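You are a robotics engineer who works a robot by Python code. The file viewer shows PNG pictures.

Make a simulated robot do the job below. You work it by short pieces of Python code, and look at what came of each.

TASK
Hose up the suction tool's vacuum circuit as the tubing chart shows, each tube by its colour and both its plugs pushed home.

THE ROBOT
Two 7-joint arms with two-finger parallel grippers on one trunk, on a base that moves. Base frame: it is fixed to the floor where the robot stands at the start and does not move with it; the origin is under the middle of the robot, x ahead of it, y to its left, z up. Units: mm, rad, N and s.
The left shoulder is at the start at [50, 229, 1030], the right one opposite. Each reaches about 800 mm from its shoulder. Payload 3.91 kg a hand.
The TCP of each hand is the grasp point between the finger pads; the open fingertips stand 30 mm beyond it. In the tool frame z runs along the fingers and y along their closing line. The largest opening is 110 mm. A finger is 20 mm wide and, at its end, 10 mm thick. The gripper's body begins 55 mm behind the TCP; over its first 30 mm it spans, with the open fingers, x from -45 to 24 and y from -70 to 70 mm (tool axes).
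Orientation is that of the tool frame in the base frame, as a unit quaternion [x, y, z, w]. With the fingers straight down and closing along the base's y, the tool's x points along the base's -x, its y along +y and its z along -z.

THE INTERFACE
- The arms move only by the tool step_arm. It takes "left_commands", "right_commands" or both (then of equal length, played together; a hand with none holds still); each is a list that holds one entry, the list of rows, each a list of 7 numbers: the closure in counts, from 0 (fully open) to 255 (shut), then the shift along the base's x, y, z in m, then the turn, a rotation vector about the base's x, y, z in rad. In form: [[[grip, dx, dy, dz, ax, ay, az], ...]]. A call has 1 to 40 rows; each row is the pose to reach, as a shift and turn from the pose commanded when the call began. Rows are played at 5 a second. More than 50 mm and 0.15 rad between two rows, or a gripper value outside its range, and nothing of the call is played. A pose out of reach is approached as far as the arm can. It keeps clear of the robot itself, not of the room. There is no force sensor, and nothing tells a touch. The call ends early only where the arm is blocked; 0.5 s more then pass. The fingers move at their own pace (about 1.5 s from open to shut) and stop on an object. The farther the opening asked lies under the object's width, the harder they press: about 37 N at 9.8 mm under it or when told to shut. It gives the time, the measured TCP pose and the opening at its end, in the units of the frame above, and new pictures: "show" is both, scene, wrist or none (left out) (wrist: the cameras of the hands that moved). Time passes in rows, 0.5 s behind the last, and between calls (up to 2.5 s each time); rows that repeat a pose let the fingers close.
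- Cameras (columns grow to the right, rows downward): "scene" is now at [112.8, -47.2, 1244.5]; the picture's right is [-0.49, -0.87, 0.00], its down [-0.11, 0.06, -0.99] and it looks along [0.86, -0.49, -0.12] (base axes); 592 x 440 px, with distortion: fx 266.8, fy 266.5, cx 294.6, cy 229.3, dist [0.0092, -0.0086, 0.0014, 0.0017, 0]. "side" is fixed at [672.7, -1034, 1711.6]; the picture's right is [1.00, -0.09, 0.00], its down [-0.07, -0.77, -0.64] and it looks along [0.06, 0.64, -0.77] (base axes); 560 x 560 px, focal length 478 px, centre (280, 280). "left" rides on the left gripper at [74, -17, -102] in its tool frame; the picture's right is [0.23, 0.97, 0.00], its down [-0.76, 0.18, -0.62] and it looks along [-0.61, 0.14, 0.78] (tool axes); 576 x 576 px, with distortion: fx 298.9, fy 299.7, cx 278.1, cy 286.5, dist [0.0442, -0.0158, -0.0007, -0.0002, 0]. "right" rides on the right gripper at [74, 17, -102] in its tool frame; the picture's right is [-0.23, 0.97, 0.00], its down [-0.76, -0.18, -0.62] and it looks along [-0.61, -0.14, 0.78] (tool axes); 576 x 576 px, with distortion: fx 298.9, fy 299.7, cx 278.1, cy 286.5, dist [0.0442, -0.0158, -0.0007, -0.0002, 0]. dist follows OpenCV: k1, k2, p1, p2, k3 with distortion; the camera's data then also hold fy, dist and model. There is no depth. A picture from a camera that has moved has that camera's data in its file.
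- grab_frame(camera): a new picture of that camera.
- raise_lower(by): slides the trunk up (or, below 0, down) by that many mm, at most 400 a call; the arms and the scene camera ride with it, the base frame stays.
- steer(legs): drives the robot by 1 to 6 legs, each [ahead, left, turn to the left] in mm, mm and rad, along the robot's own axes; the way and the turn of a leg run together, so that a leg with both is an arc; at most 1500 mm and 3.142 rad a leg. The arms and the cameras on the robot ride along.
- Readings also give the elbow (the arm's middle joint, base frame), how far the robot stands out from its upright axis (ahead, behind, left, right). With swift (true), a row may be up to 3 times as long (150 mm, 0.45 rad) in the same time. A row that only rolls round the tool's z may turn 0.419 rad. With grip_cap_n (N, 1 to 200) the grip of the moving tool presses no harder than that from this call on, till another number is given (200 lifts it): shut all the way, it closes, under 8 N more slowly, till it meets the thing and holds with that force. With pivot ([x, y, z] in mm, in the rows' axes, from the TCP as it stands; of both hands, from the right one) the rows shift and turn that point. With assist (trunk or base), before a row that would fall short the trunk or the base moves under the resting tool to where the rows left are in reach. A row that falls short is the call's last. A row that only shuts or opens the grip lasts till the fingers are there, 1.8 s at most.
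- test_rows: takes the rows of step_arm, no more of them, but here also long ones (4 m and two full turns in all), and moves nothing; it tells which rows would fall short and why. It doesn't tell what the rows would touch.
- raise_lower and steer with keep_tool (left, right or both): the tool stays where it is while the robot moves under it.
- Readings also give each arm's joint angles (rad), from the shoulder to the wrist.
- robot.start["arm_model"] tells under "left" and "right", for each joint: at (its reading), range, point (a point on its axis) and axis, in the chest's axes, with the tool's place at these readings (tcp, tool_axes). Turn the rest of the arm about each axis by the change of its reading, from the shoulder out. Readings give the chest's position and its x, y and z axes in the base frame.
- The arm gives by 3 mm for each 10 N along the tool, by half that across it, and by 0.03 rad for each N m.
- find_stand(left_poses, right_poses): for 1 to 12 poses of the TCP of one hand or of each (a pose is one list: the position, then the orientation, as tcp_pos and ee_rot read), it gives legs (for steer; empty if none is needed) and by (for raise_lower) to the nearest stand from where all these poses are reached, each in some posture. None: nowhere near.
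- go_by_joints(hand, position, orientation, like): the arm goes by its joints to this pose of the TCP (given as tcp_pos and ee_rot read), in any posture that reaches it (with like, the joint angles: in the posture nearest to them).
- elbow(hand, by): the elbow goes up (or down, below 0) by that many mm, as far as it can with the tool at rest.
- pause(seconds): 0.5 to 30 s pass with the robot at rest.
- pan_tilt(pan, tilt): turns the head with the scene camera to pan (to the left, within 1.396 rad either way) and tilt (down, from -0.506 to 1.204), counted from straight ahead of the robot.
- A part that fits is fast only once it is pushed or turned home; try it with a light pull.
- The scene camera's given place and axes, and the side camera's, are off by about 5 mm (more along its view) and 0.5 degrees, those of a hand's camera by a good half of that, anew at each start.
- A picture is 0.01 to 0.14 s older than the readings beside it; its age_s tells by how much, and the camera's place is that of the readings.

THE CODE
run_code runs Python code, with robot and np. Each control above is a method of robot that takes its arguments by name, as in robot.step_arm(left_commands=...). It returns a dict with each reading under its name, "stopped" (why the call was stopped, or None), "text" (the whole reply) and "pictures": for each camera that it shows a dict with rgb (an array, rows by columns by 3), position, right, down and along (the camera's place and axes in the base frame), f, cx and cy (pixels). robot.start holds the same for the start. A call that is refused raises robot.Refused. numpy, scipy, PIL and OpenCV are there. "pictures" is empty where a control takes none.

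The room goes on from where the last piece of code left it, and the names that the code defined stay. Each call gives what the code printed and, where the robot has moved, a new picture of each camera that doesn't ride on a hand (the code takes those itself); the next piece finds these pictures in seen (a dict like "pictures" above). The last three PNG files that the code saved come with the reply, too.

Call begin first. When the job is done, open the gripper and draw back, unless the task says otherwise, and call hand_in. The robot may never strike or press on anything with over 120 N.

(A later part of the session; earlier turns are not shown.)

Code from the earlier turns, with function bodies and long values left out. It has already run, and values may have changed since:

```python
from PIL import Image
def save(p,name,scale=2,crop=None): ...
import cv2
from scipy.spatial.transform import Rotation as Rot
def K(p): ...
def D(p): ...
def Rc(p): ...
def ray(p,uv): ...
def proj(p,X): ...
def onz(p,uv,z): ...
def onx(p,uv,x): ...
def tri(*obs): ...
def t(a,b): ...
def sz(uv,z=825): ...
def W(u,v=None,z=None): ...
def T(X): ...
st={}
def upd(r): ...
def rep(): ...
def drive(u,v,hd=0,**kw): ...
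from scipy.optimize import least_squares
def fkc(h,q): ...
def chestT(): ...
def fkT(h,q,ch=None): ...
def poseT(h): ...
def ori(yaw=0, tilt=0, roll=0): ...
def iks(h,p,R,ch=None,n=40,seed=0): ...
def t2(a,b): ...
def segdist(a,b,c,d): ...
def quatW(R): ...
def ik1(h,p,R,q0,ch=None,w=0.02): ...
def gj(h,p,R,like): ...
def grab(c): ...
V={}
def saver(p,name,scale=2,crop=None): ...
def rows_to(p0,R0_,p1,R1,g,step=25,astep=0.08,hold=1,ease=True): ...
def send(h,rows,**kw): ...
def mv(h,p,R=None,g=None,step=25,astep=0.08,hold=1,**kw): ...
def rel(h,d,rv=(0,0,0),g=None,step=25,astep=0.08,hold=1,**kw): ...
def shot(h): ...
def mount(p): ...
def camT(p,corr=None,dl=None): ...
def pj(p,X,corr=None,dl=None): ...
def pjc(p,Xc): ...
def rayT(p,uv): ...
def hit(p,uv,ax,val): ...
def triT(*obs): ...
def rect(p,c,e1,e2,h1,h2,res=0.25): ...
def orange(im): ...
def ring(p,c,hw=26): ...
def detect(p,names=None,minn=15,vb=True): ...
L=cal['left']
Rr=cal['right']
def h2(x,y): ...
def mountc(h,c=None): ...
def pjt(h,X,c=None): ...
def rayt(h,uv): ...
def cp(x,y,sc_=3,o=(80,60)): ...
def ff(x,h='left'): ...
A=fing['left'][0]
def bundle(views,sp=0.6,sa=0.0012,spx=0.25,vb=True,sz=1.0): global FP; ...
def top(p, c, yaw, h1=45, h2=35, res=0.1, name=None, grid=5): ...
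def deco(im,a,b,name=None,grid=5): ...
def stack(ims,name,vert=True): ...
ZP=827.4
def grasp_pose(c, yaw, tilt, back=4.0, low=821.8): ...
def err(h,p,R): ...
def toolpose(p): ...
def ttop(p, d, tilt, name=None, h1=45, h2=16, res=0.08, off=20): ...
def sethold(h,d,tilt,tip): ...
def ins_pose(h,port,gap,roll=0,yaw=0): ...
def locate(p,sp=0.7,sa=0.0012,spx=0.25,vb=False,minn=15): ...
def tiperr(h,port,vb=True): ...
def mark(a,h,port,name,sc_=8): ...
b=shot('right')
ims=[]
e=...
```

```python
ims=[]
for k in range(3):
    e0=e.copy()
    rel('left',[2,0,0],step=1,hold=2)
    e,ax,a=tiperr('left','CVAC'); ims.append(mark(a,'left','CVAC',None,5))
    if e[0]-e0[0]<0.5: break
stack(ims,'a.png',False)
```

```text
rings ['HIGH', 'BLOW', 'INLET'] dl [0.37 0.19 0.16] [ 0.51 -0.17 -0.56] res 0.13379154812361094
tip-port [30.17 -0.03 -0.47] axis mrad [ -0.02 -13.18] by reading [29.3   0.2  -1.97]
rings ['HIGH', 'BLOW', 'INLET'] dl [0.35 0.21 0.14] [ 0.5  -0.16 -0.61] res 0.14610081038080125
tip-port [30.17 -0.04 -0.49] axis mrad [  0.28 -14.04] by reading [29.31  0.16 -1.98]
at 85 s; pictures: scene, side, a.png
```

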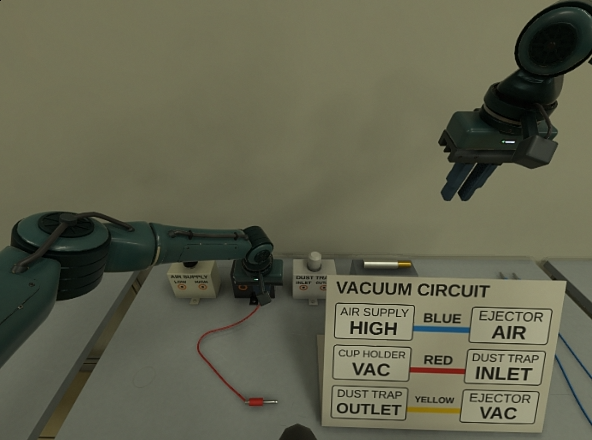

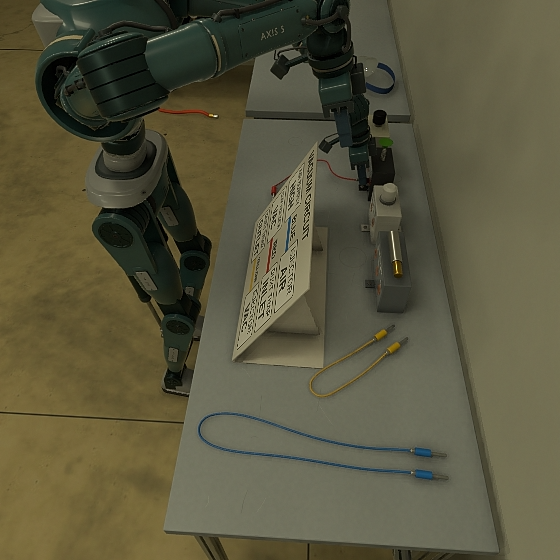

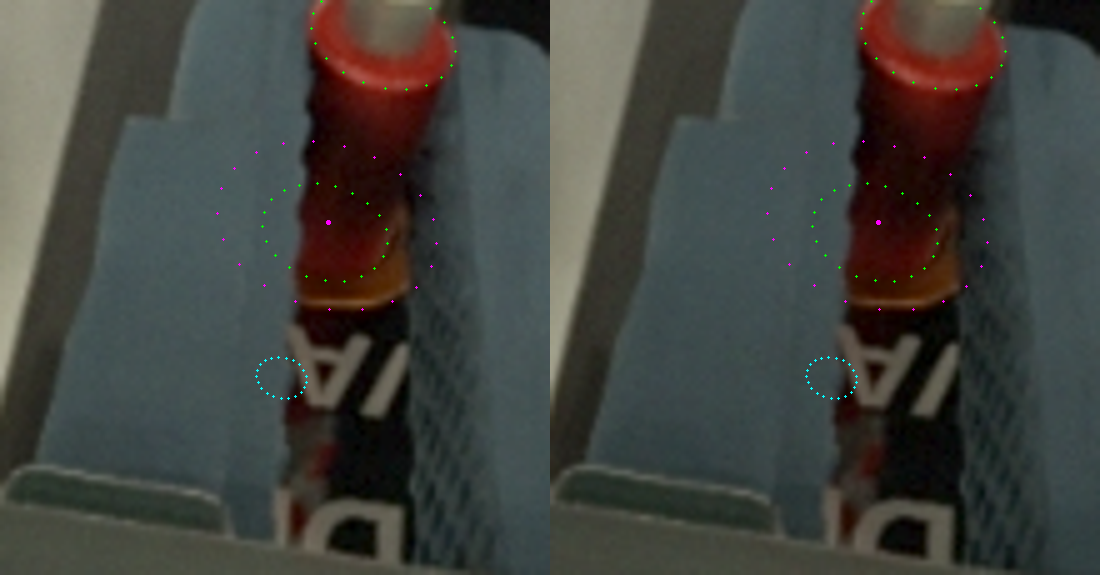

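```python
rel('left',[1.5,0,0],step=1,hold=1); e,ax,a=tiperr('left','CVAC')
rel('left',[-7.5,0,0],step=2.5,hold=2); e,ax,a=tiperr('left','CVAC')
rel('left',[-2.5,0,0],step=1.5,hold=2); e,ax,a=tiperr('left','CVAC')
rel('left',[3.5,0,0],step=2,hold=2); e,ax,a=tiperr('left','CVAC')
rel('left',[0,0,0],g=185,hold=3); e,ax,a=tiperr('left','CVAC'); print(st['left_finger_gap'])
mark(a,'left','CVAC','a.png')
```

```text
rings ['HIGH', 'BLOW', 'INLET'] dl [ 1.68  0.44 -0.33] [ 0.29 -0.24  0.72] res 0.17091674924677136
tip-port [30.1   0.04 -0.41] axis mrad [ -1.55 -15.05] by reading [29.41  0.18 -1.98]
rings ['HIGH', 'BLOW', 'INLET'] dl [-0.1  -0.21 -0.13] [-0.4   0.08  0.47] res 0.0953642547100344
tip-port [30.17 -0.02 -0.39] axis mrad [-2.43 -7.91] by reading [29.34  0.3  -1.96]
rings ['HIGH', 'BLOW', 'INLET'] dl [0.37 0.22 0.02] [ 0.74 -0.12  0.28] res 0.15334722247797572
tip-port [30.12  0.04 -0.27] axis mrad [-2.8  -2.54] by reading [29.4   0.23 -1.84]
rings ['HIGH', 'BLOW', 'INLET'] dl [ 0.99 -0.22 -0.91] [ 0.27  0.   -0.29] res 0.11876758220273587
tip-port [30.13  0.04 -0.29] axis mrad [ 0.01 -5.48] by reading [29.43  0.1  -1.85]
rings ['HIGH', 'INLET'] dl [0.16 0.04 0.06] [ 0.49 -0.07 -0.45] res 0.0636069436632738
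tip-port [32.16 -1.14  0.94] axis mrad [0.72 2.5 ] by reading [32.67 -0.6  -0.09]
30.4
at 90 s; pictures: scene, side, a.png
```

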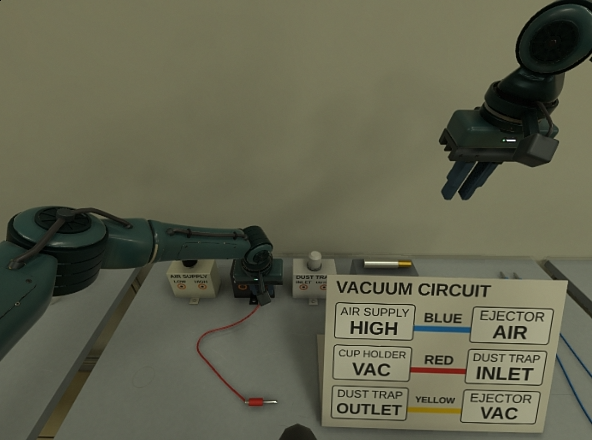

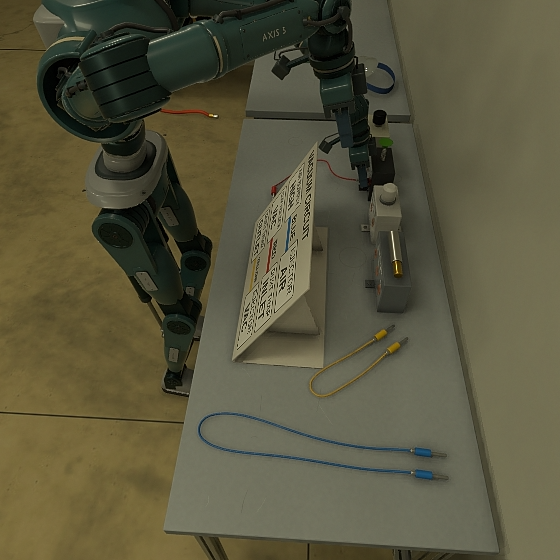

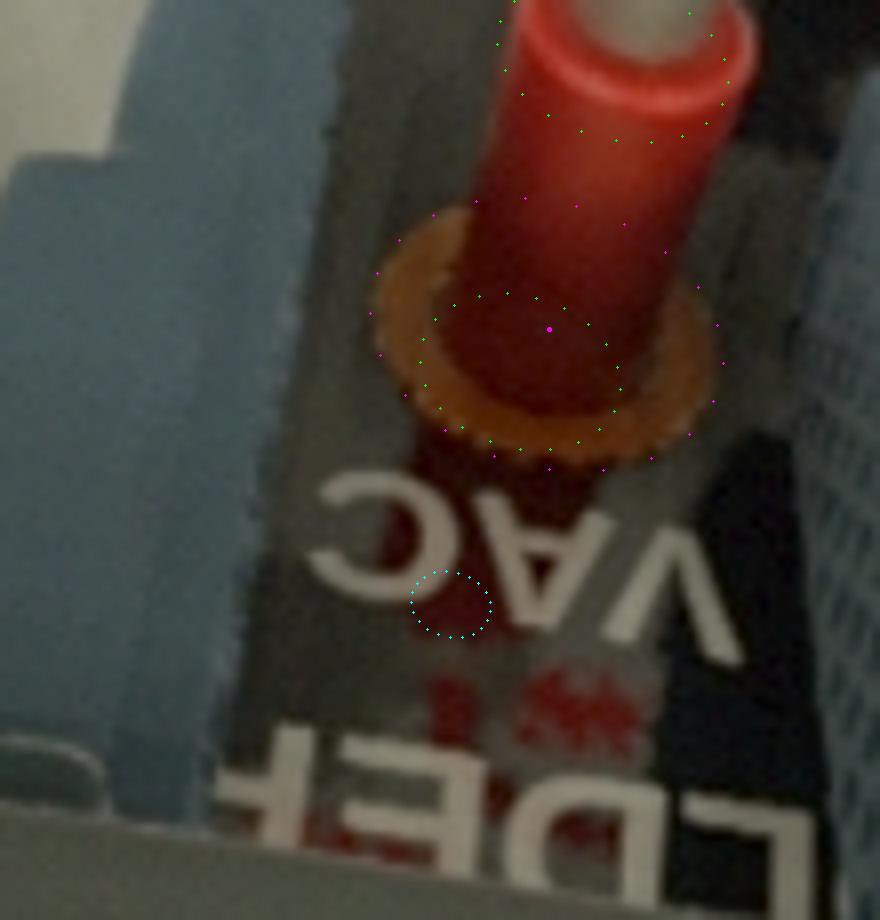

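```python
rel('left',[-12,0,50],step=10,hold=0)
mv('left',[900,170,990],ori(0,.25),hold=2)
a=shot('left'); locate(a,vb=True); save(a,'a.png',2)
hd=grab('scene'); print(hit(hd,(255,402),2,ZP+4),hit(hd,(277,403),2,ZP+4))
mv('left',[780,200,980],ori(-0.8,.25),hold=0)
mv('left',[705,165,930],ori(-1.6,.25),hold=3); rep()
a=shot('left'); save(a,'b.png',2)
```

```text
rings ['LOW', 'HIGH', 'BLOW', 'INLET', 'OUTLET'] dl [-0.38  0.57 -0.07] [ 0.81  0.26 -0.73] res 0.10143414871549794
[736.46 138.32 831.4 ] [734.74  92.94 831.4 ]
left T [705.37 164.41 930.2 ] gap 30.4 q [1.553, 0.684, -2.203, 2.169, 1.159, -0.815, -0.003] elb [ 693.45  469.49 1267.  ]
right T [ 882.   -200.43 1249.2 ] gap 16.8 q [2.37, 0.852, -2.15, 1.768, 1.89, -1.367, 0.778] elb [ 605.68 -394.4  1430.9 ]
base [391.88  54.99] 0.005 chest [ 394.43   55.47 1284.  ] out [515.0, 295.0, 483.0, 524.0] trunk [-504.0, -1.0] t 98.4
at 98 s; pictures: scene, side, a.png, b.png
```

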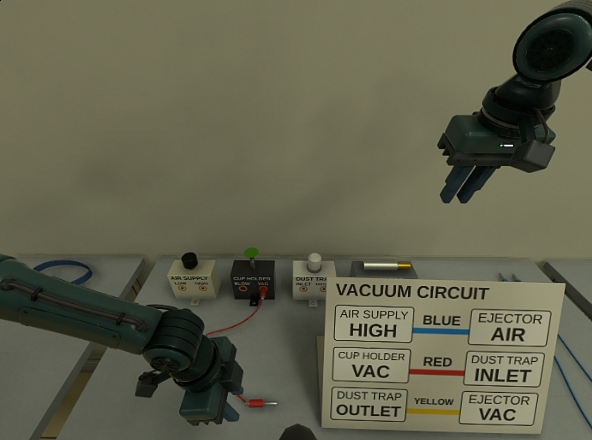

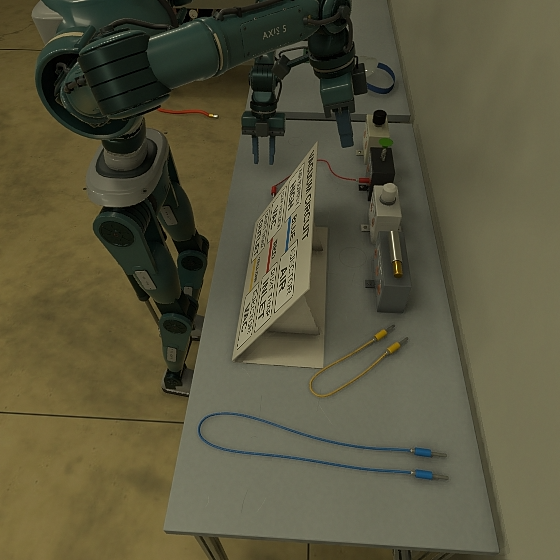

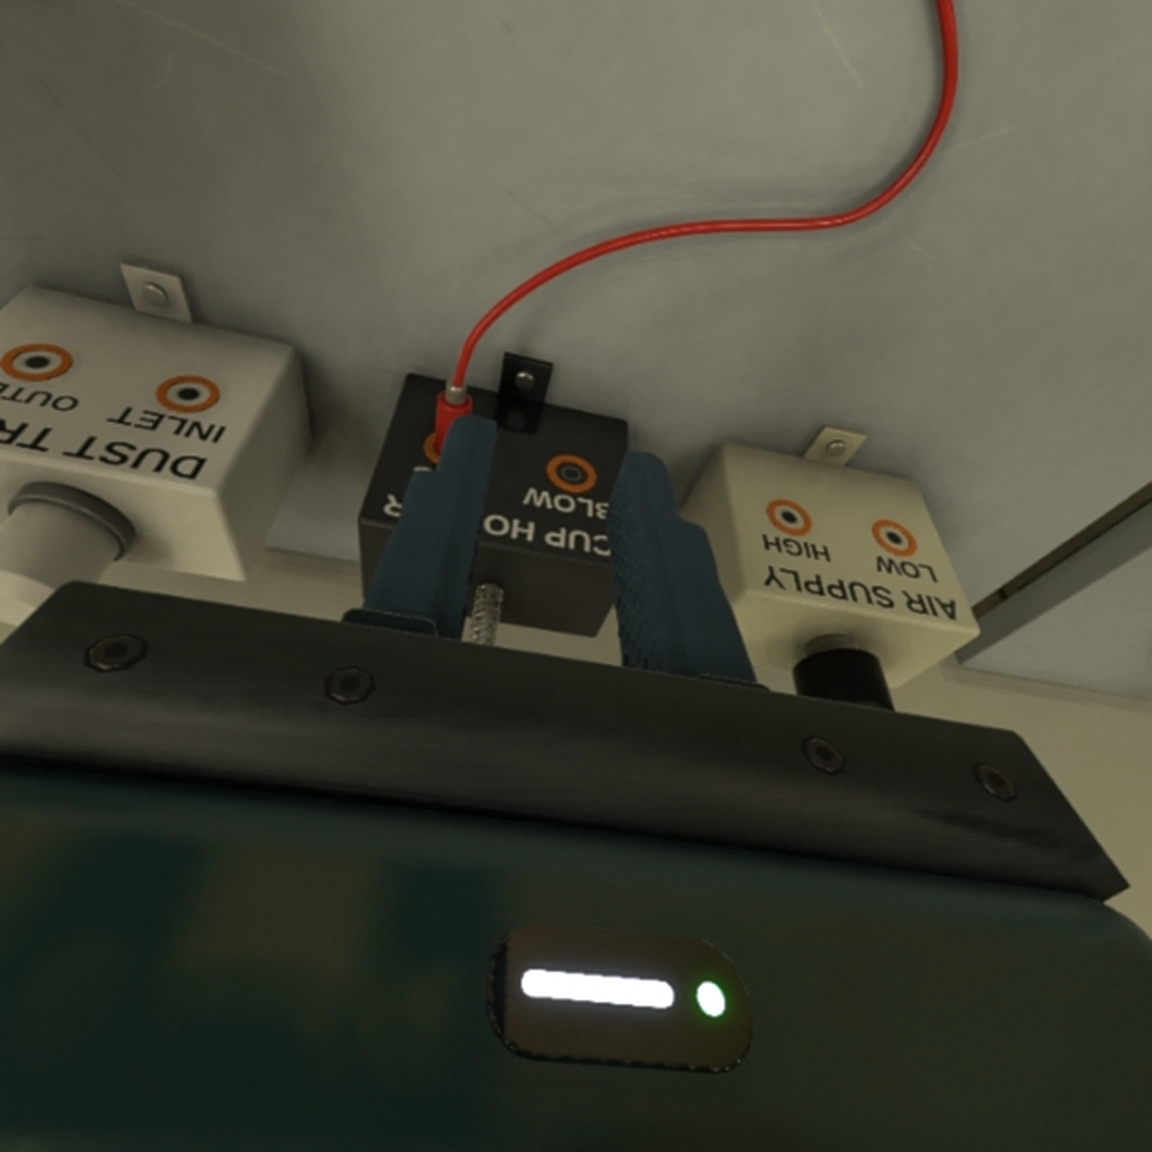

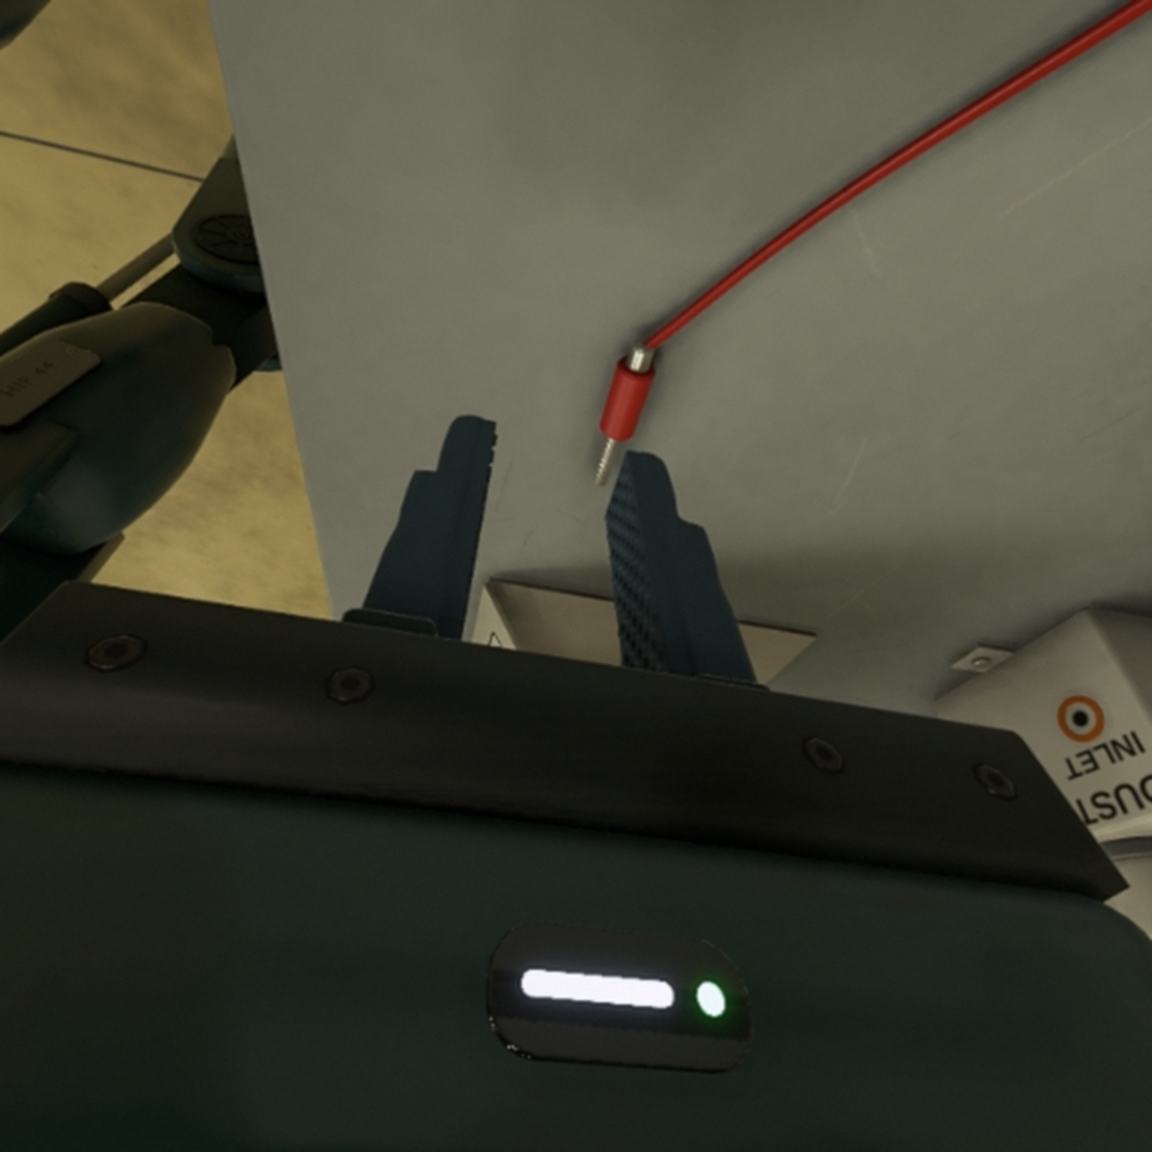

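```python
from scipy.optimize import minimize
def colmask(rgb,col):
    f=np.asarray(rgb).astype(float)+3; r_,g_,b_=f[...,0],f[...,1],f[...,2]
    if col=='red': m=((r_-g_)/(r_+g_)-0.08)/0.22
    elif col=='yellow': m=((r_-b_)/(r_+b_)-0.2)/0.35
    else: m=((b_-r_)/(r_+b_)-0.0)/0.45
    return np.clip(m,0,1)
TT=np.linspace(0,2*np.pi,28,endpoint=False)
def cyl(c,ax,s0,s1,r_):
    e1=np.cross(ax,[0.3,0.2,1.]);e1/=np.linalg.norm(e1);e2=np.cross(ax,e1)
    ring_=r_*(np.outer(np.cos(TT),e1)+np.outer(np.sin(TT),e2)); return np.r_[c+s0*ax+ring_,c+s1*ax+ring_]
def sdf(uv,G):
    hull=cv2.convexHull(uv.astype(np.float32))[:,0,:].astype(float); e=np.roll(hull,-1,0)-hull; n=np.c_[e[:,1],-e[:,0]]; ln=np.linalg.norm(n,axis=1); ok=ln>1e-6; n=n[ok]/ln[ok,None]; hull=hull[ok]
    if ((hull.mean(0)-hull)*n).sum(1).mean()>0: n=-n
    return (G@n.T-(hull*n).sum(1)).max(1)
def fitplug(p,col,c0,yaw0,z=None,name=None):
    z=ZP if z is None else z
    M=colmask(p['rgb'],col); x=np.array([c0[0],c0[1],yaw0],float)
    def geo(x): return np.array([x[0],x[1],z]),np.array([np.cos(x[2]),np.sin(x[2]),0])
    for it,soft in enumerate((2.0,0.8,0.6)):
        c,ax=geo(x); uv=pj(p,cyl(c,ax,-14,14,6.9)); lo=np.maximum(uv.min(0).astype(int)-10,0); hi=np.minimum(uv.max(0).astype(int)+10,575)
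        gx,gy=np.meshgrid(np.arange(lo[0],hi[0]+1),np.arange(lo[1],hi[1]+1)); G=np.c_[gx.ravel(),gy.ravel()].astype(float); m=M[gy.ravel(),gx.ravel()]
        w=(sdf(uv,G)<(9 if it==0 else 4))&(sdf(pj(p,cyl(c,ax,-40,-13,5.2)),G)>0)
        G=G[w];m=m[w]
        def f(x):
            c,ax=geo(x); return 1/(1+np.exp(np.clip(sdf(pj(p,cyl(c,ax,-14,14,6.9)),G)/soft*1.7,-30,30)))-m
        o=least_squares(f,x,diff_step=None,x_scale=[1,1,.05],jac=lambda x:np.array([(f(x+d_)-f(x-d_))/(2*d_.sum()) for d_ in np.diag([.05,.05,.003])]).T); x=o.x
    if name: top(p,[x[0],x[1],z],x[2],50,18,0.08,name)
    return x
print(fitplug(A,'red',[879,129],-1.58), fitplug(L[4],'red',[879,129],-1.58))
locate(a,vb=True)
c=hit(a,h2(627,402),2,ZP); t_=hit(a,h2(599,483),2,ZP); yaw=np.arctan2(*(t_-c)[1::-1]); print(c,yaw)
x=fitplug(a,'red',c,yaw,name='a.png'); print(x,round(x[2],3))
```

```text
[879.13 129.9   -1.58] [878.99 129.79  -1.58]
rings ['INLET'] dl [-0.1   0.32 -0.83] [0.64 0.71 0.21] res 0.09862706686806177
[732.86 128.03 827.4 ] -1.5708079112081061
[732.1  129.04  -1.56] -1.557
at 98 s; pictures: a.png
```

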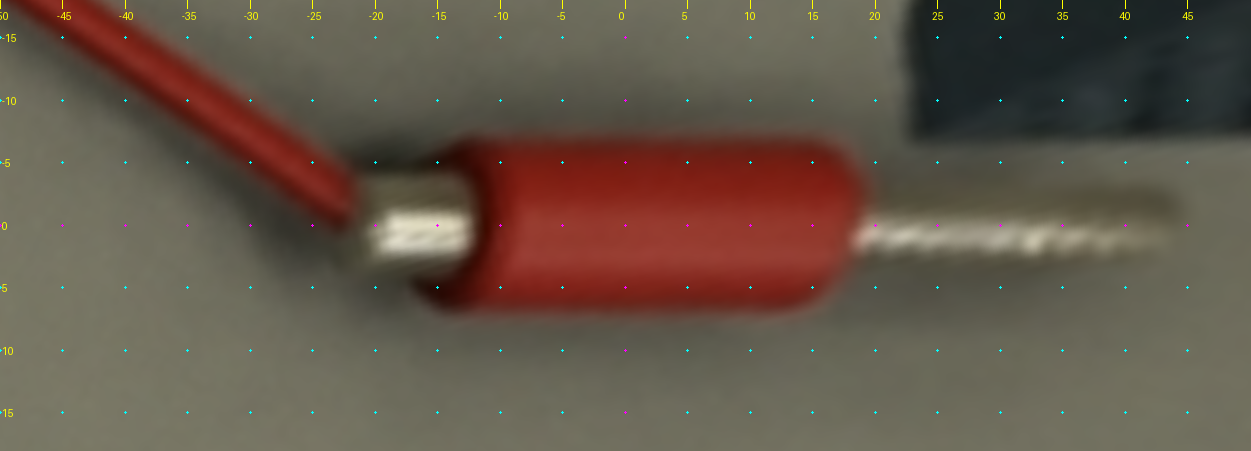

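```python
red2=x.copy()
CV=[]
for p,R in(([800,-110,1240],ori(0,0.0)),([830,-340,1240],ori(0,0.0)),([960,-330,1200],ori(0,-0.3)),([960,-80,1200],ori(0,-0.3))):
    rr=mv('right',p,R,g=0,hold=3); b=shot('right'); locate(b,vb=True); CV.append(b)
def im2(p,s_=1.5,crop=(0,0,576,400)): 
    I=Image.fromarray(np.asarray(p['rgb']).astype(np.uint8)).crop(crop); return I.resize((int(I.width*s_),int(I.height*s_)),Image.LANCZOS)
stack([im2(CV[0],2),im2(CV[1],2)],'a.png'); stack([im2(CV[2],2),im2(CV[3],2)],'b.png'); rep()
```

```text
rings ['HIGH', 'BLOW', 'INLET', 'OUTLET', 'EVAC', 'EXH', 'AIR'] dl [-0.05  0.22 -0.45] [ 0.9  0.4 -0.1] res 0.25405813485531326
rings ['INLET', 'OUTLET', 'EXH', 'AIR'] dl [-0.37  0.31  0.02] [0.27 0.48 0.95] res 0.15270520578982882
rings ['EVAC', 'EXH', 'AIR'] dl [1.18 1.84 0.13] [ 1.63 -1.38 -0.08] res 0.9403737524644953
rings ['BLOW', 'EVAC', 'EXH', 'AIR'] dl [-0.36  0.39 -1.37] [ 0.47  0.68 -0.22] res 0.32618754836289554
left T [705.56 164.44 930.3 ] gap 30.4 q [1.552, 0.684, -2.203, 2.168, 1.157, -0.813, -0.002] elb [ 695.25  471.68 1270.7 ]
right T [ 962.39  -81.17 1201.  ] gap 110.1 q [1.904, 0.136, -2.091, 0.675, 2.276, -1.824, 0.471] elb [ 743.56 -196.91 1375.5 ]
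base [391.88  54.99] 0.005 chest [ 394.03   56.82 1284.9 ] out [677.0, 295.0, 483.0, 327.0] trunk [-504.0, -1.0] t 107.8
at 108 s; pictures: scene, side, a.png, b.png
```

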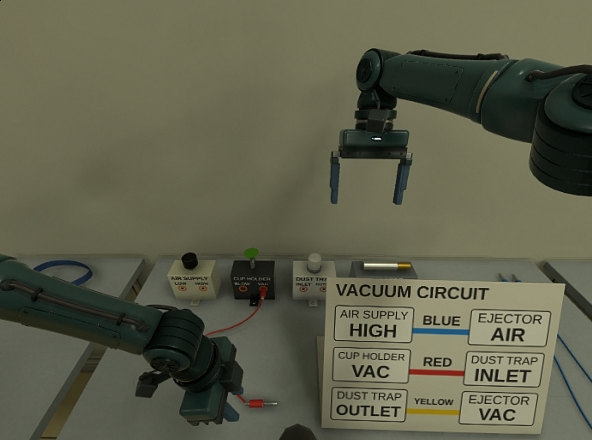

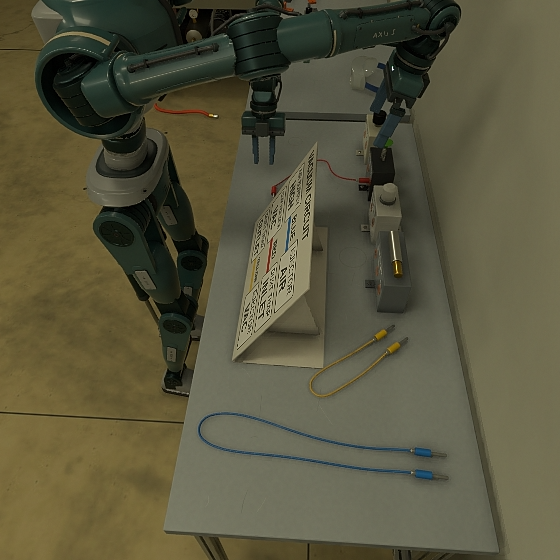

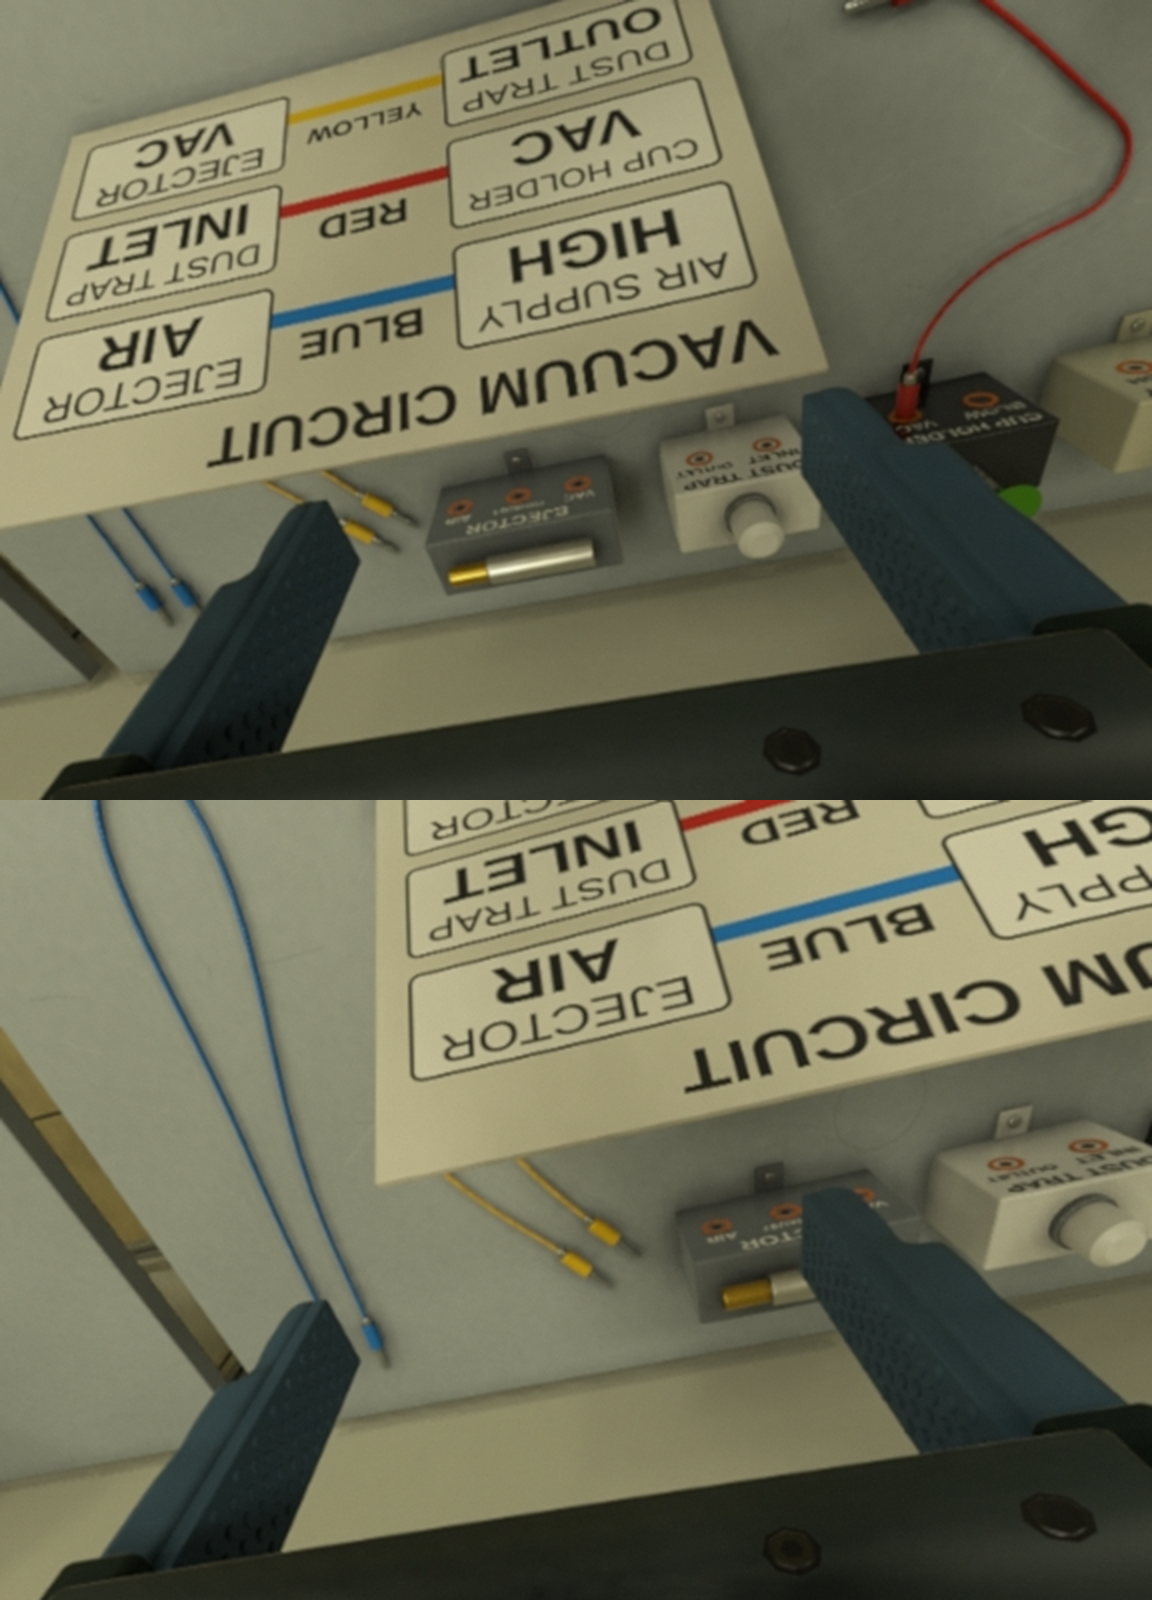

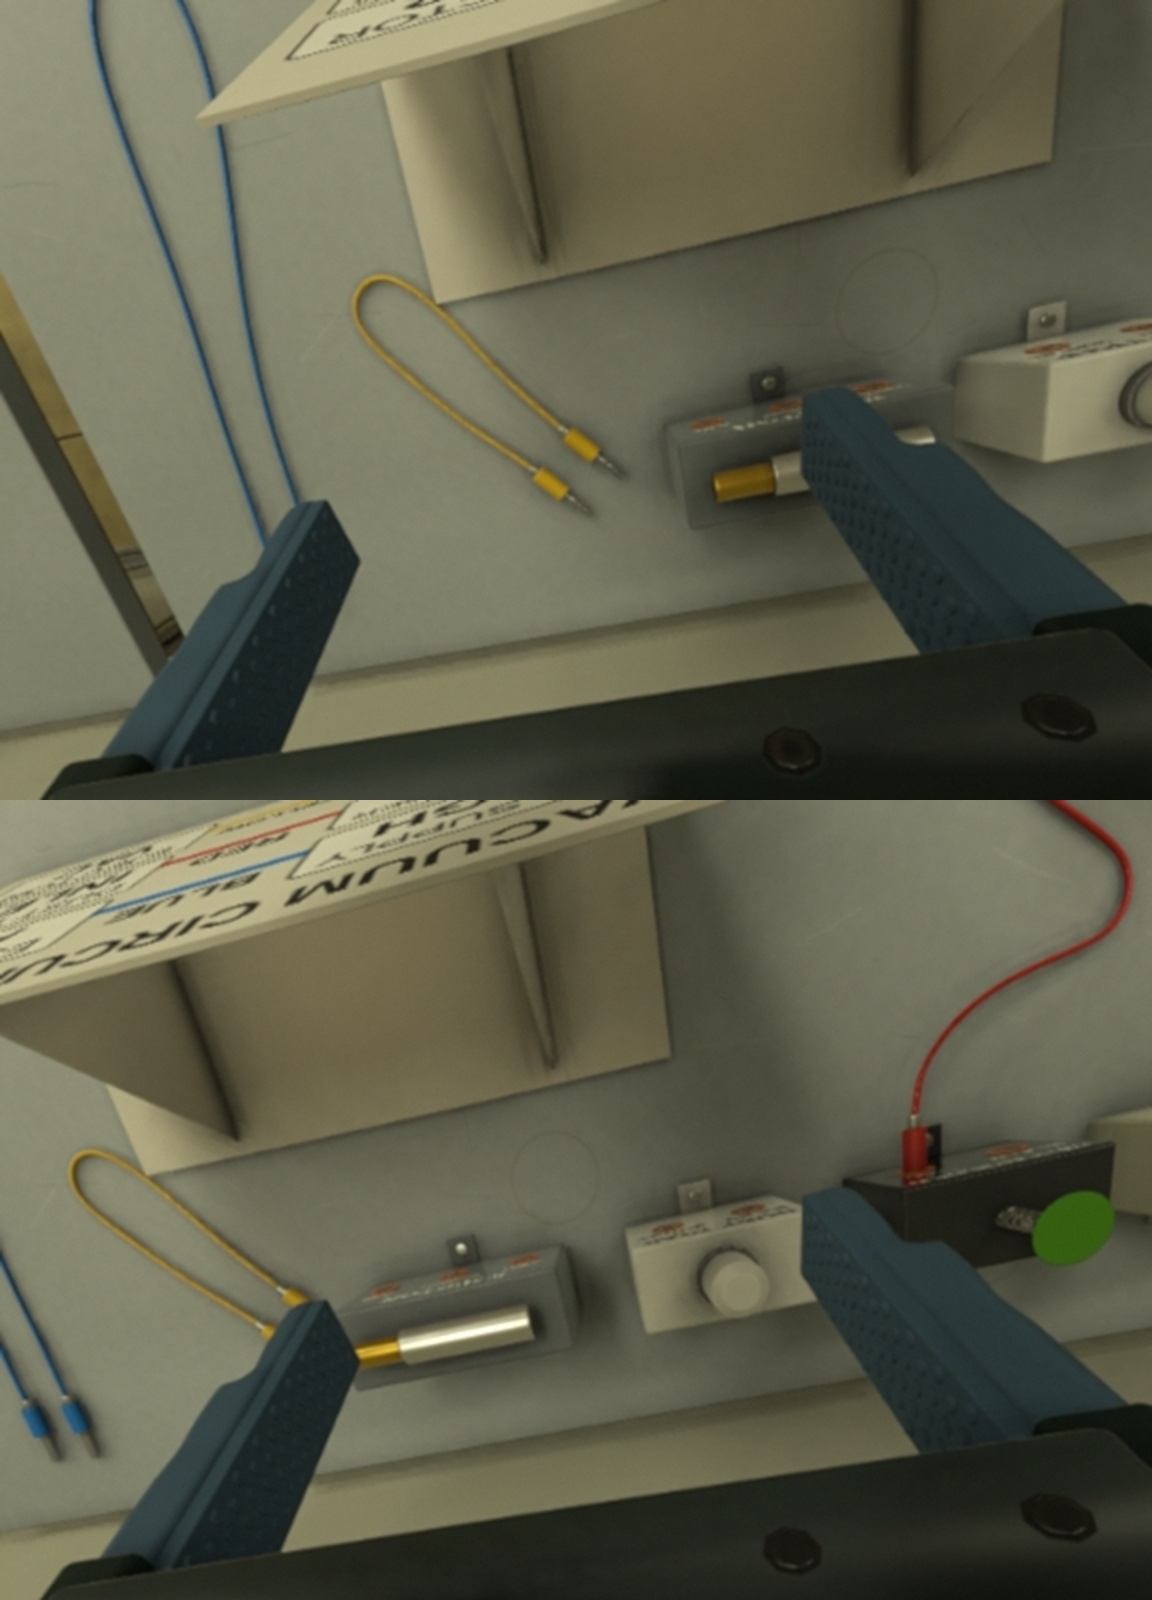

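```python
for p in CV[2:]: p['dl']=np.zeros(6)
TRc=triT((CV[1],h2(376,1184-800)),(CV[2],h2(197,121))); print('TR',TRc)
print('TL at z',hit(CV[0],h2(829,371),2,TRc[0][2]))
print('edge pts',hit(CV[0],h2(2,527),2,TRc[0][2]),hit(CV[1],h2(1150,1012-800),2,TRc[0][2]),hit(CV[2],h2(660,3),2,TRc[0][2]),hit(CV[3],h2(3,1003-800),2,TRc[0][2]),hit(CV[3],h2(720,803-800),2,TRc[0][2]))
print('BR front',hit(CV[0],h2(72,137),2,823))
print('base corners',triT((CV[2],h2(437,303)),(CV[3],h2(149,1174-800))),triT((CV[2],h2(1051,160)),(CV[3],h2(670,1057-800))))
print('gussets',triT((CV[2],h2(543,263)),(CV[3],h2(237,1140-800))),triT((CV[2],h2(913,176)),(CV[3],h2(553,1067-800))))
print('gusset edge pt',hit(CV[3],h2(3,1037-800),1,-357))
print('bowl top',triT((CV[3],h2(738,1290-800)),(CV[0],h2(760,541)),(Rr[1],h2(806,338)),(Rr[3],h2(813,289))))
print('cup',triT((CV[3],h2(1073,1228-800)),(V['l0'],h2(338,497))))
print('ej cyl end',triT((CV[2],h2(715,488)),(Rr[1],h2(351,423)),(CV[0],h2(449,577))))
print('ej top corner',triT((Rr[1],h2(313,371)),(Rr[3],h2(374,477)),(CV[0],h2(427,543))))
print('dust top corner',triT((Rr[1],h2(683,281)),(Rr[3],h2(670,286)),(CV[2],h2(1050,366))))
for col,uvs in(('yellow',[((581,444),(622,473)),((550,484),(591,513))]),):
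    for c_,t_ in uvs:
        c=hit(CV[2],h2(*c_),2,ZP); t_=hit(CV[2],h2(*t_),2,ZP); print(col,fitplug(CV[2],col,c,np.arctan2(*(t_-c)[1::-1])),np.arctan2(*(t_-c)[1::-1]))
for c_,t_ in [((75,1415-800),(97,1453-800)),((35,1420-800),(58,1458-800))]:
    c=hit(CV[3],h2(*c_),2,ZP); t_=hit(CV[3],h2(*t_),2,ZP); print('blue',c,np.arctan2(*(t_-c)[1::-1]))
print('wall',hit(CV[2],h2(600,630),2,820.5))
save(grab('side'),'a.png',6,(330,0,480,170))
save(grab('scene'),'b.png',6,(310,30,480,220))
```

```text
TR (array([ 831.1 , -422.7 , 1087.94]), array([0.95, 0.95]))
TL at z [ 843.06   -3.67 1087.94]
edge pts [ 831.57 -396.47 1087.94] [ 837.35 -132.64 1087.94] [ 837.33 -279.23 1087.94] [ 839.67 -253.36 1087.94] [ 845.92  -14.94 1087.94]
BR front [ 681.57 -421.94  823.  ]
base corners (array([ 871.96, -427.2 ,  816.63]), array([1.42, 1.42])) (array([884.27,  -5.26, 820.14]), array([1.27, 1.27]))
gussets (array([ 864.47, -342.16,  821.86]), array([1.34, 1.34])) (array([871.35, -89.1 , 819.28]), array([0.5, 0.5]))
gusset edge pt [ 811.08 -357.    972.85]
bowl top (array([1024.68,   -2.31,  958.15]), array([1.3 , 1.72, 2.26, 0.98]))
cup (array([1024.69,  163.94,  974.48]), array([0.69, 0.69]))
ej cyl end (array([1023.16, -257.79,  934.17]), array([0.91, 1.12, 0.32]))
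ej top corner (array([ 996.15, -271.19,  916.85]), array([0.93, 0.13, 0.83]))
dust top corner (array([997.33, -56.38, 913.46]), array([0.62, 1.2 , 1.36]))
yellow [ 994.82 -341.05    0.72] 0.7519110280818679
yellow [1020.49 -372.06    0.7 ] 0.7377184382930888
blue [1055.25 -591.54  827.4 ] 0.0023616924932208234
blue [1052.34 -632.24  827.4 ] 0.0009600836503519453
wall [1163.67 -358.98  820.5 ]
at 108 s; pictures: a.png, b.png
```

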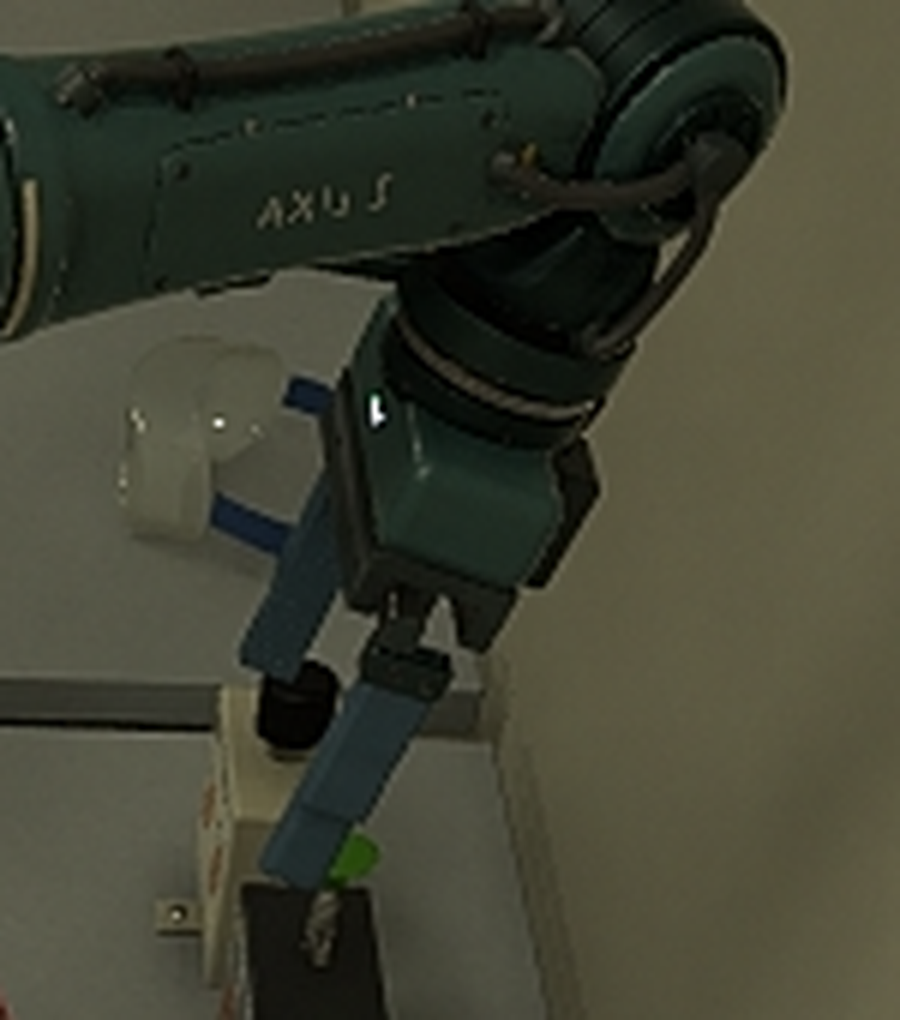

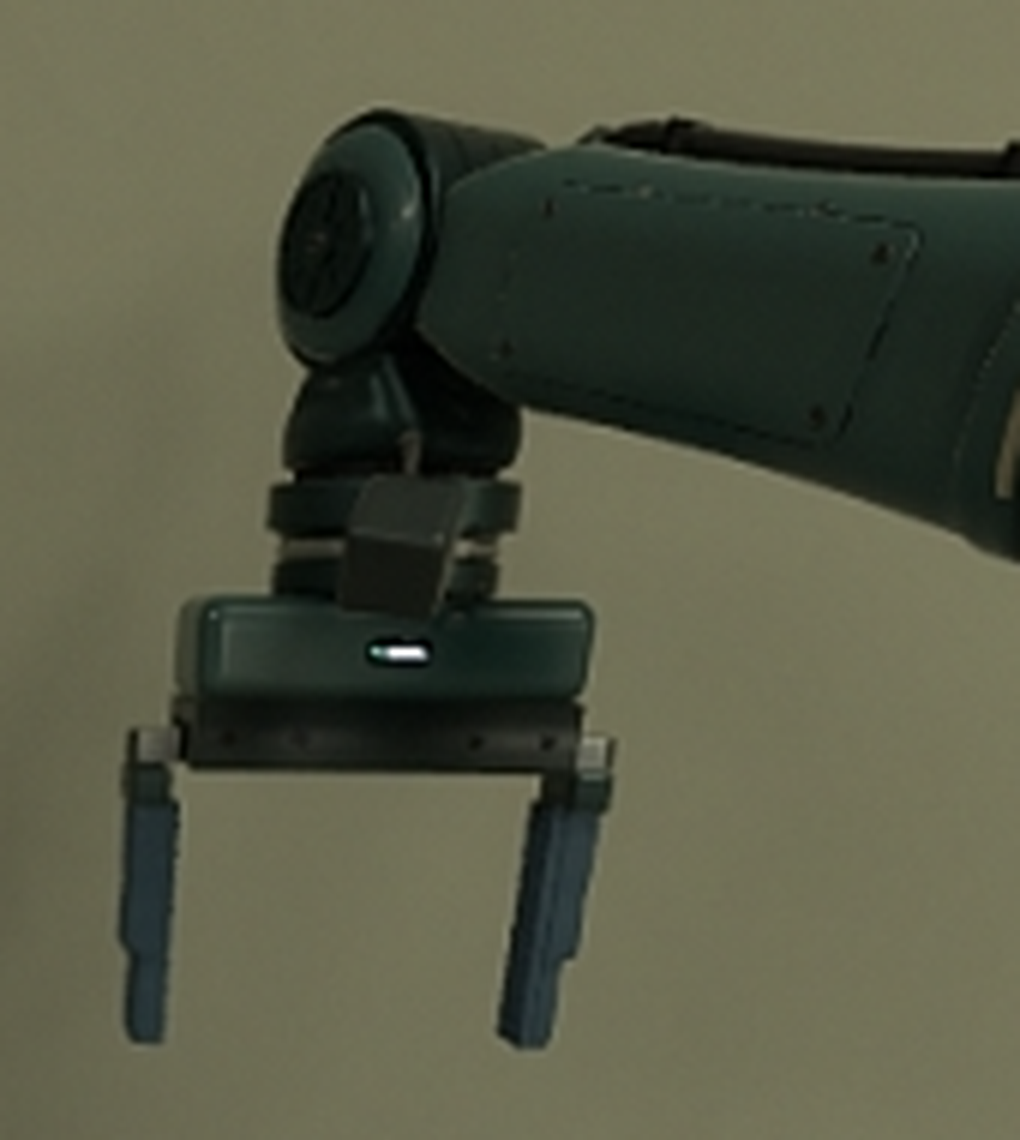

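```python
mv('right',[900,-280,1240],ori(0,0.1))
from scipy.spatial import cKDTree
def quad(a,b,c,res=4):
    a,b,c=map(lambda x:np.array(x,float),(a,b,c)); n=int(np.linalg.norm(b-a)/res)+2; m=int(np.linalg.norm(c-a)/res)+2
    S,U=np.meshgrid(np.linspace(0,1,n),np.linspace(0,1,m)); return a+S.reshape(-1,1)*(b-a)+U.reshape(-1,1)*(c-a),S.ravel(),U.ravel()
def boxpts(lo,hi,res=4):
    g=[np.linspace(l,h_,int((h_-l)/res)+2) for l,h_ in zip(lo,hi)]; X=np.stack(np.meshgrid(*g),-1).reshape(-1,3)
    return X[((X==np.array(lo,float))|(X==np.array(hi,float))).any(1)]
def cylz(c,r_,z0,z1):
    return np.array([[c[0]+rr*np.cos(t),c[1]+rr*np.sin(t),z] for z in np.linspace(z0,z1,int((z1-z0)/4)+2) for t in np.linspace(0,6.28,32) for rr in(r_,r_*.6)])
ob=[quad((846,-3,1088),(834,-424,1088),(697,0,821))[0],quad((843,-3,1090),(831,-424,1090),(694,0,823))[0]]
for v,du in((-89,0),(-342,-7)):
    X,S,U=quad((697+du,v,821),(872+du,v,821),(806+du,v,1015)); ob.append(X[S+U<=1])
CH=np.vstack(ob)
UN=np.vstack([boxpts((995,-273,820),(1053,-109,917)),boxpts((995,-58,820),(1053,55,917)),boxpts((995,107,820),(1053,221,917)),boxpts((995,272,820),(1053,385,917)),
  boxpts((1012,-258,917),(1036,-130,946)),cylz((1024.7,-2),21,917,960),cylz((1024.7,164),19,966,976),cylz((1024.7,164),5,917,966),cylz((1024.7,328.5),19,917,962),quad((1163,-900,820),(1163,600,820),(1163,-900,1500),15)[0]])
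KC=cKDTree(CH);KU=cKDTree(UN)
def handpts(h):
    o,R=mountc(h); cb=boxpts((-15,-15,-30),(15,15,0),5)@R+o
    br=np.array([[82-t*50,np.sign(o[1])*18*(1-t*.5),-125-t*12] for t in np.linspace(0,1,10)])
    body=np.vstack([boxpts((-24,-66,-102),(24,66,-55),6),boxpts((-46,-30,-118),(-24,30,-68),6),boxpts((-10,-32,-55),(10,32,0),5),boxpts((-10,-26,0),(10,26,30),5),cylz((0,0),41,-160,-102)])
    return np.vstack([cb,br]),body
HP={h:handpts(h) for h in('left','right')}
def clear(h,q,ch=None):
    p,R,pts=fkT(h,q,ch); cb,body=[X@R.T+p for X in HP[h]]
    ts=np.linspace(0,1,30); F=pts[5]+ts[:,None]*(pts[3]-pts[5]); rad=np.interp(ts,[0,.1,.5,.8,1],[48,42,45,50,66])
    return dict(fore=round((KC.query(F)[0]-rad).min()),cam=round(KC.query(cb)[0].min()),body=round(KC.query(body)[0].min()),unit=round(KU.query(np.r_[body,cb])[0].min()))
def cnow(h): return clear(h,st[h+'_joint angles'])
def plan(h,p,R,q0=None,ch=None):
    q,e=ik1(h,np.array(p,float),R,np.array(q0 if q0 is not None else st[h+'_joint angles']),ch,w=0.003); return q,round(e,4),clear(h,q,ch)
for tilt in(0.05,0.1,0.2):
  sethold('left',26,tilt,46.7)
  for roll in(0,-.25):
    for gap in(8,-30.2):
        p,R=ins_pose('left','INLET',gap,roll); print(tilt,roll,gap,*plan('left',p,R,[1.45,.2,-2.07,1.2,1.4,-.93,1.1]))
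```

```text
0.05 0 8 [ 1.32 -0.13 -1.94  0.73  1.61 -1.14  0.9 ] 0.0 {'fore': 39, 'cam': 26, 'body': 59, 'unit': 24}
0.05 0 -30.2 [ 1.22 -0.37 -1.86  0.13  1.65 -1.17  0.54] 0.0191 {'fore': 42, 'cam': 57, 'body': 89, 'unit': 8}
0.05 -0.25 8 [ 1.3   0.06 -1.85  0.91  1.67 -0.95  0.84] 0.0 {'fore': 70, 'cam': 38, 'body': 79, 'unit': 31}
0.05 -0.25 -30.2 [ 1.25 -0.09 -1.77  0.55  1.73 -1.03  0.59] 0.0 {'fore': 95, 'cam': 65, 'body': 108, 'unit': 7}
0.1 0 8 [ 1.34 -0.1  -1.97  0.82  1.56 -1.09  0.98] 0.0 {'fore': 30, 'cam': 23, 'body': 52, 'unit': 29}
0.1 0 -30.2 [ 1.26 -0.28 -1.89  0.36  1.61 -1.13  0.68] 0.0001 {'fore': 46, 'cam': 56, 'body': 85, 'unit': 7}
0.1 -0.25 8 [ 1.32  0.08 -1.89  0.99  1.61 -0.89  0.92] 0.0 {'fore': 62, 'cam': 34, 'body': 73, 'unit': 36}
0.1 -0.25 -30.2 [ 1.27 -0.04 -1.81  0.67  1.69 -0.96  0.69] 0.0 {'fore': 90, 'cam': 62, 'body': 102, 'unit': 7}
0.2 0 8 [ 1.38 -0.06 -2.03  0.96  1.46 -1.01  1.15] 0.0 {'fore': 11, 'cam': 18, 'body': 40, 'unit': 40}
0.2 0 -30.2 [ 1.32 -0.16 -1.97  0.65  1.53 -1.03  0.92] 0.0 {'fore': 42, 'cam': 51, 'body': 73, 'unit': 7}
0.2 -0.25 8 [ 1.35  0.11 -1.96  1.11  1.48 -0.79  1.11] 0.0 {'fore': 49, 'cam': 29, 'body': 63, 'unit': 45}
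0.2 -0.25 -30.2 [ 1.3   0.03 -1.89  0.85  1.58 -0.84  0.89] 0.0 {'fore': 74, 'cam': 55, 'body': 90, 'unit': 7}
at 110 s; pictures: scene, side
```

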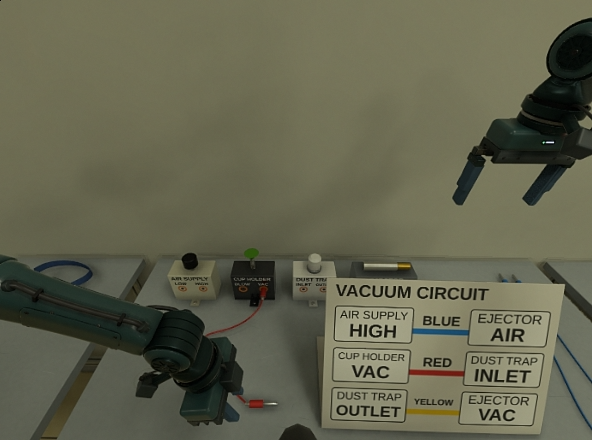

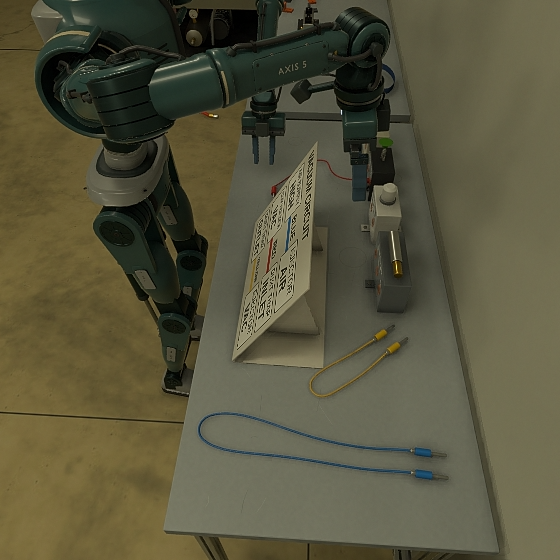

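```python
def approach(h,col,x,tilt,back=4.,g=185,hover=25):
    pg,Rg,d=grasp_pose(x[:2],x[2],tilt,back)
    mv(h,pg+[0,0,hover],Rg,g=g,step=15,hold=3)
    a=shot(h); locate(a); x=fitplug(a,col,x[:2],x[2]); pg,Rg,d=grasp_pose(x[:2],x[2],tilt,back)
    t_,R=toolpose(a); t1,R1=poseT(h); dz=pg[2]-(0.6*t_[2]+0.4*t1[2]); rv=Rot.from_matrix(Rg@R.T).as_rotvec()
    print('plug',x,'corr',pg-t_,rv*1000,cnow(h))
    rel(h,[pg[0]-t_[0],pg[1]-t_[1],dz+0.6],rv,step=8,hold=3)
    return look_pre(h,col,x,tilt,back)
def look_pre(h,col,x,tilt,back=4.):
    a=shot(h); locate(a); x=fitplug(a,col,x[:2],x[2]); t_,R=toolpose(a); t1,R1=poseT(h)
    ax=np.array([np.cos(x[2]),np.sin(x[2]),0]); c=R.T@(np.array([x[0],x[1],ZP])-t_); axt=R.T@ax
    pg,Rg,d=grasp_pose(x[:2],x[2],tilt,back)
    print('in tool: centre',c,'axis',axt*1000,'| to go',pg-t_,'reading z err',round(t1[2]-pg[2],2),'rings',len(a['obs']))
    return dict(x=x,c=c,axt=axt,togo=pg-t_,a=a,d=d,tilt=tilt)
G=approach('left','red',red2,0.2)
ttop(G['a'],G['d'],0.2,'a.png'); save(G['a'],'b.png',2)
```

```text
no rings
plug [732.56 129.78  -1.56] corr [  0.56   0.83 -25.65] [-6.15 -2.41 -0.59] {'fore': 149, 'cam': 208, 'body': 108, 'unit': 198}
no rings
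in tool: centre [-4.66  0.78 29.54] axis [-979.45    1.59  201.69] | to go [ 0.71 -1.31 -2.3 ] reading z err 1.51 rings 0
at 113 s; pictures: scene, side, a.png, b.png
```

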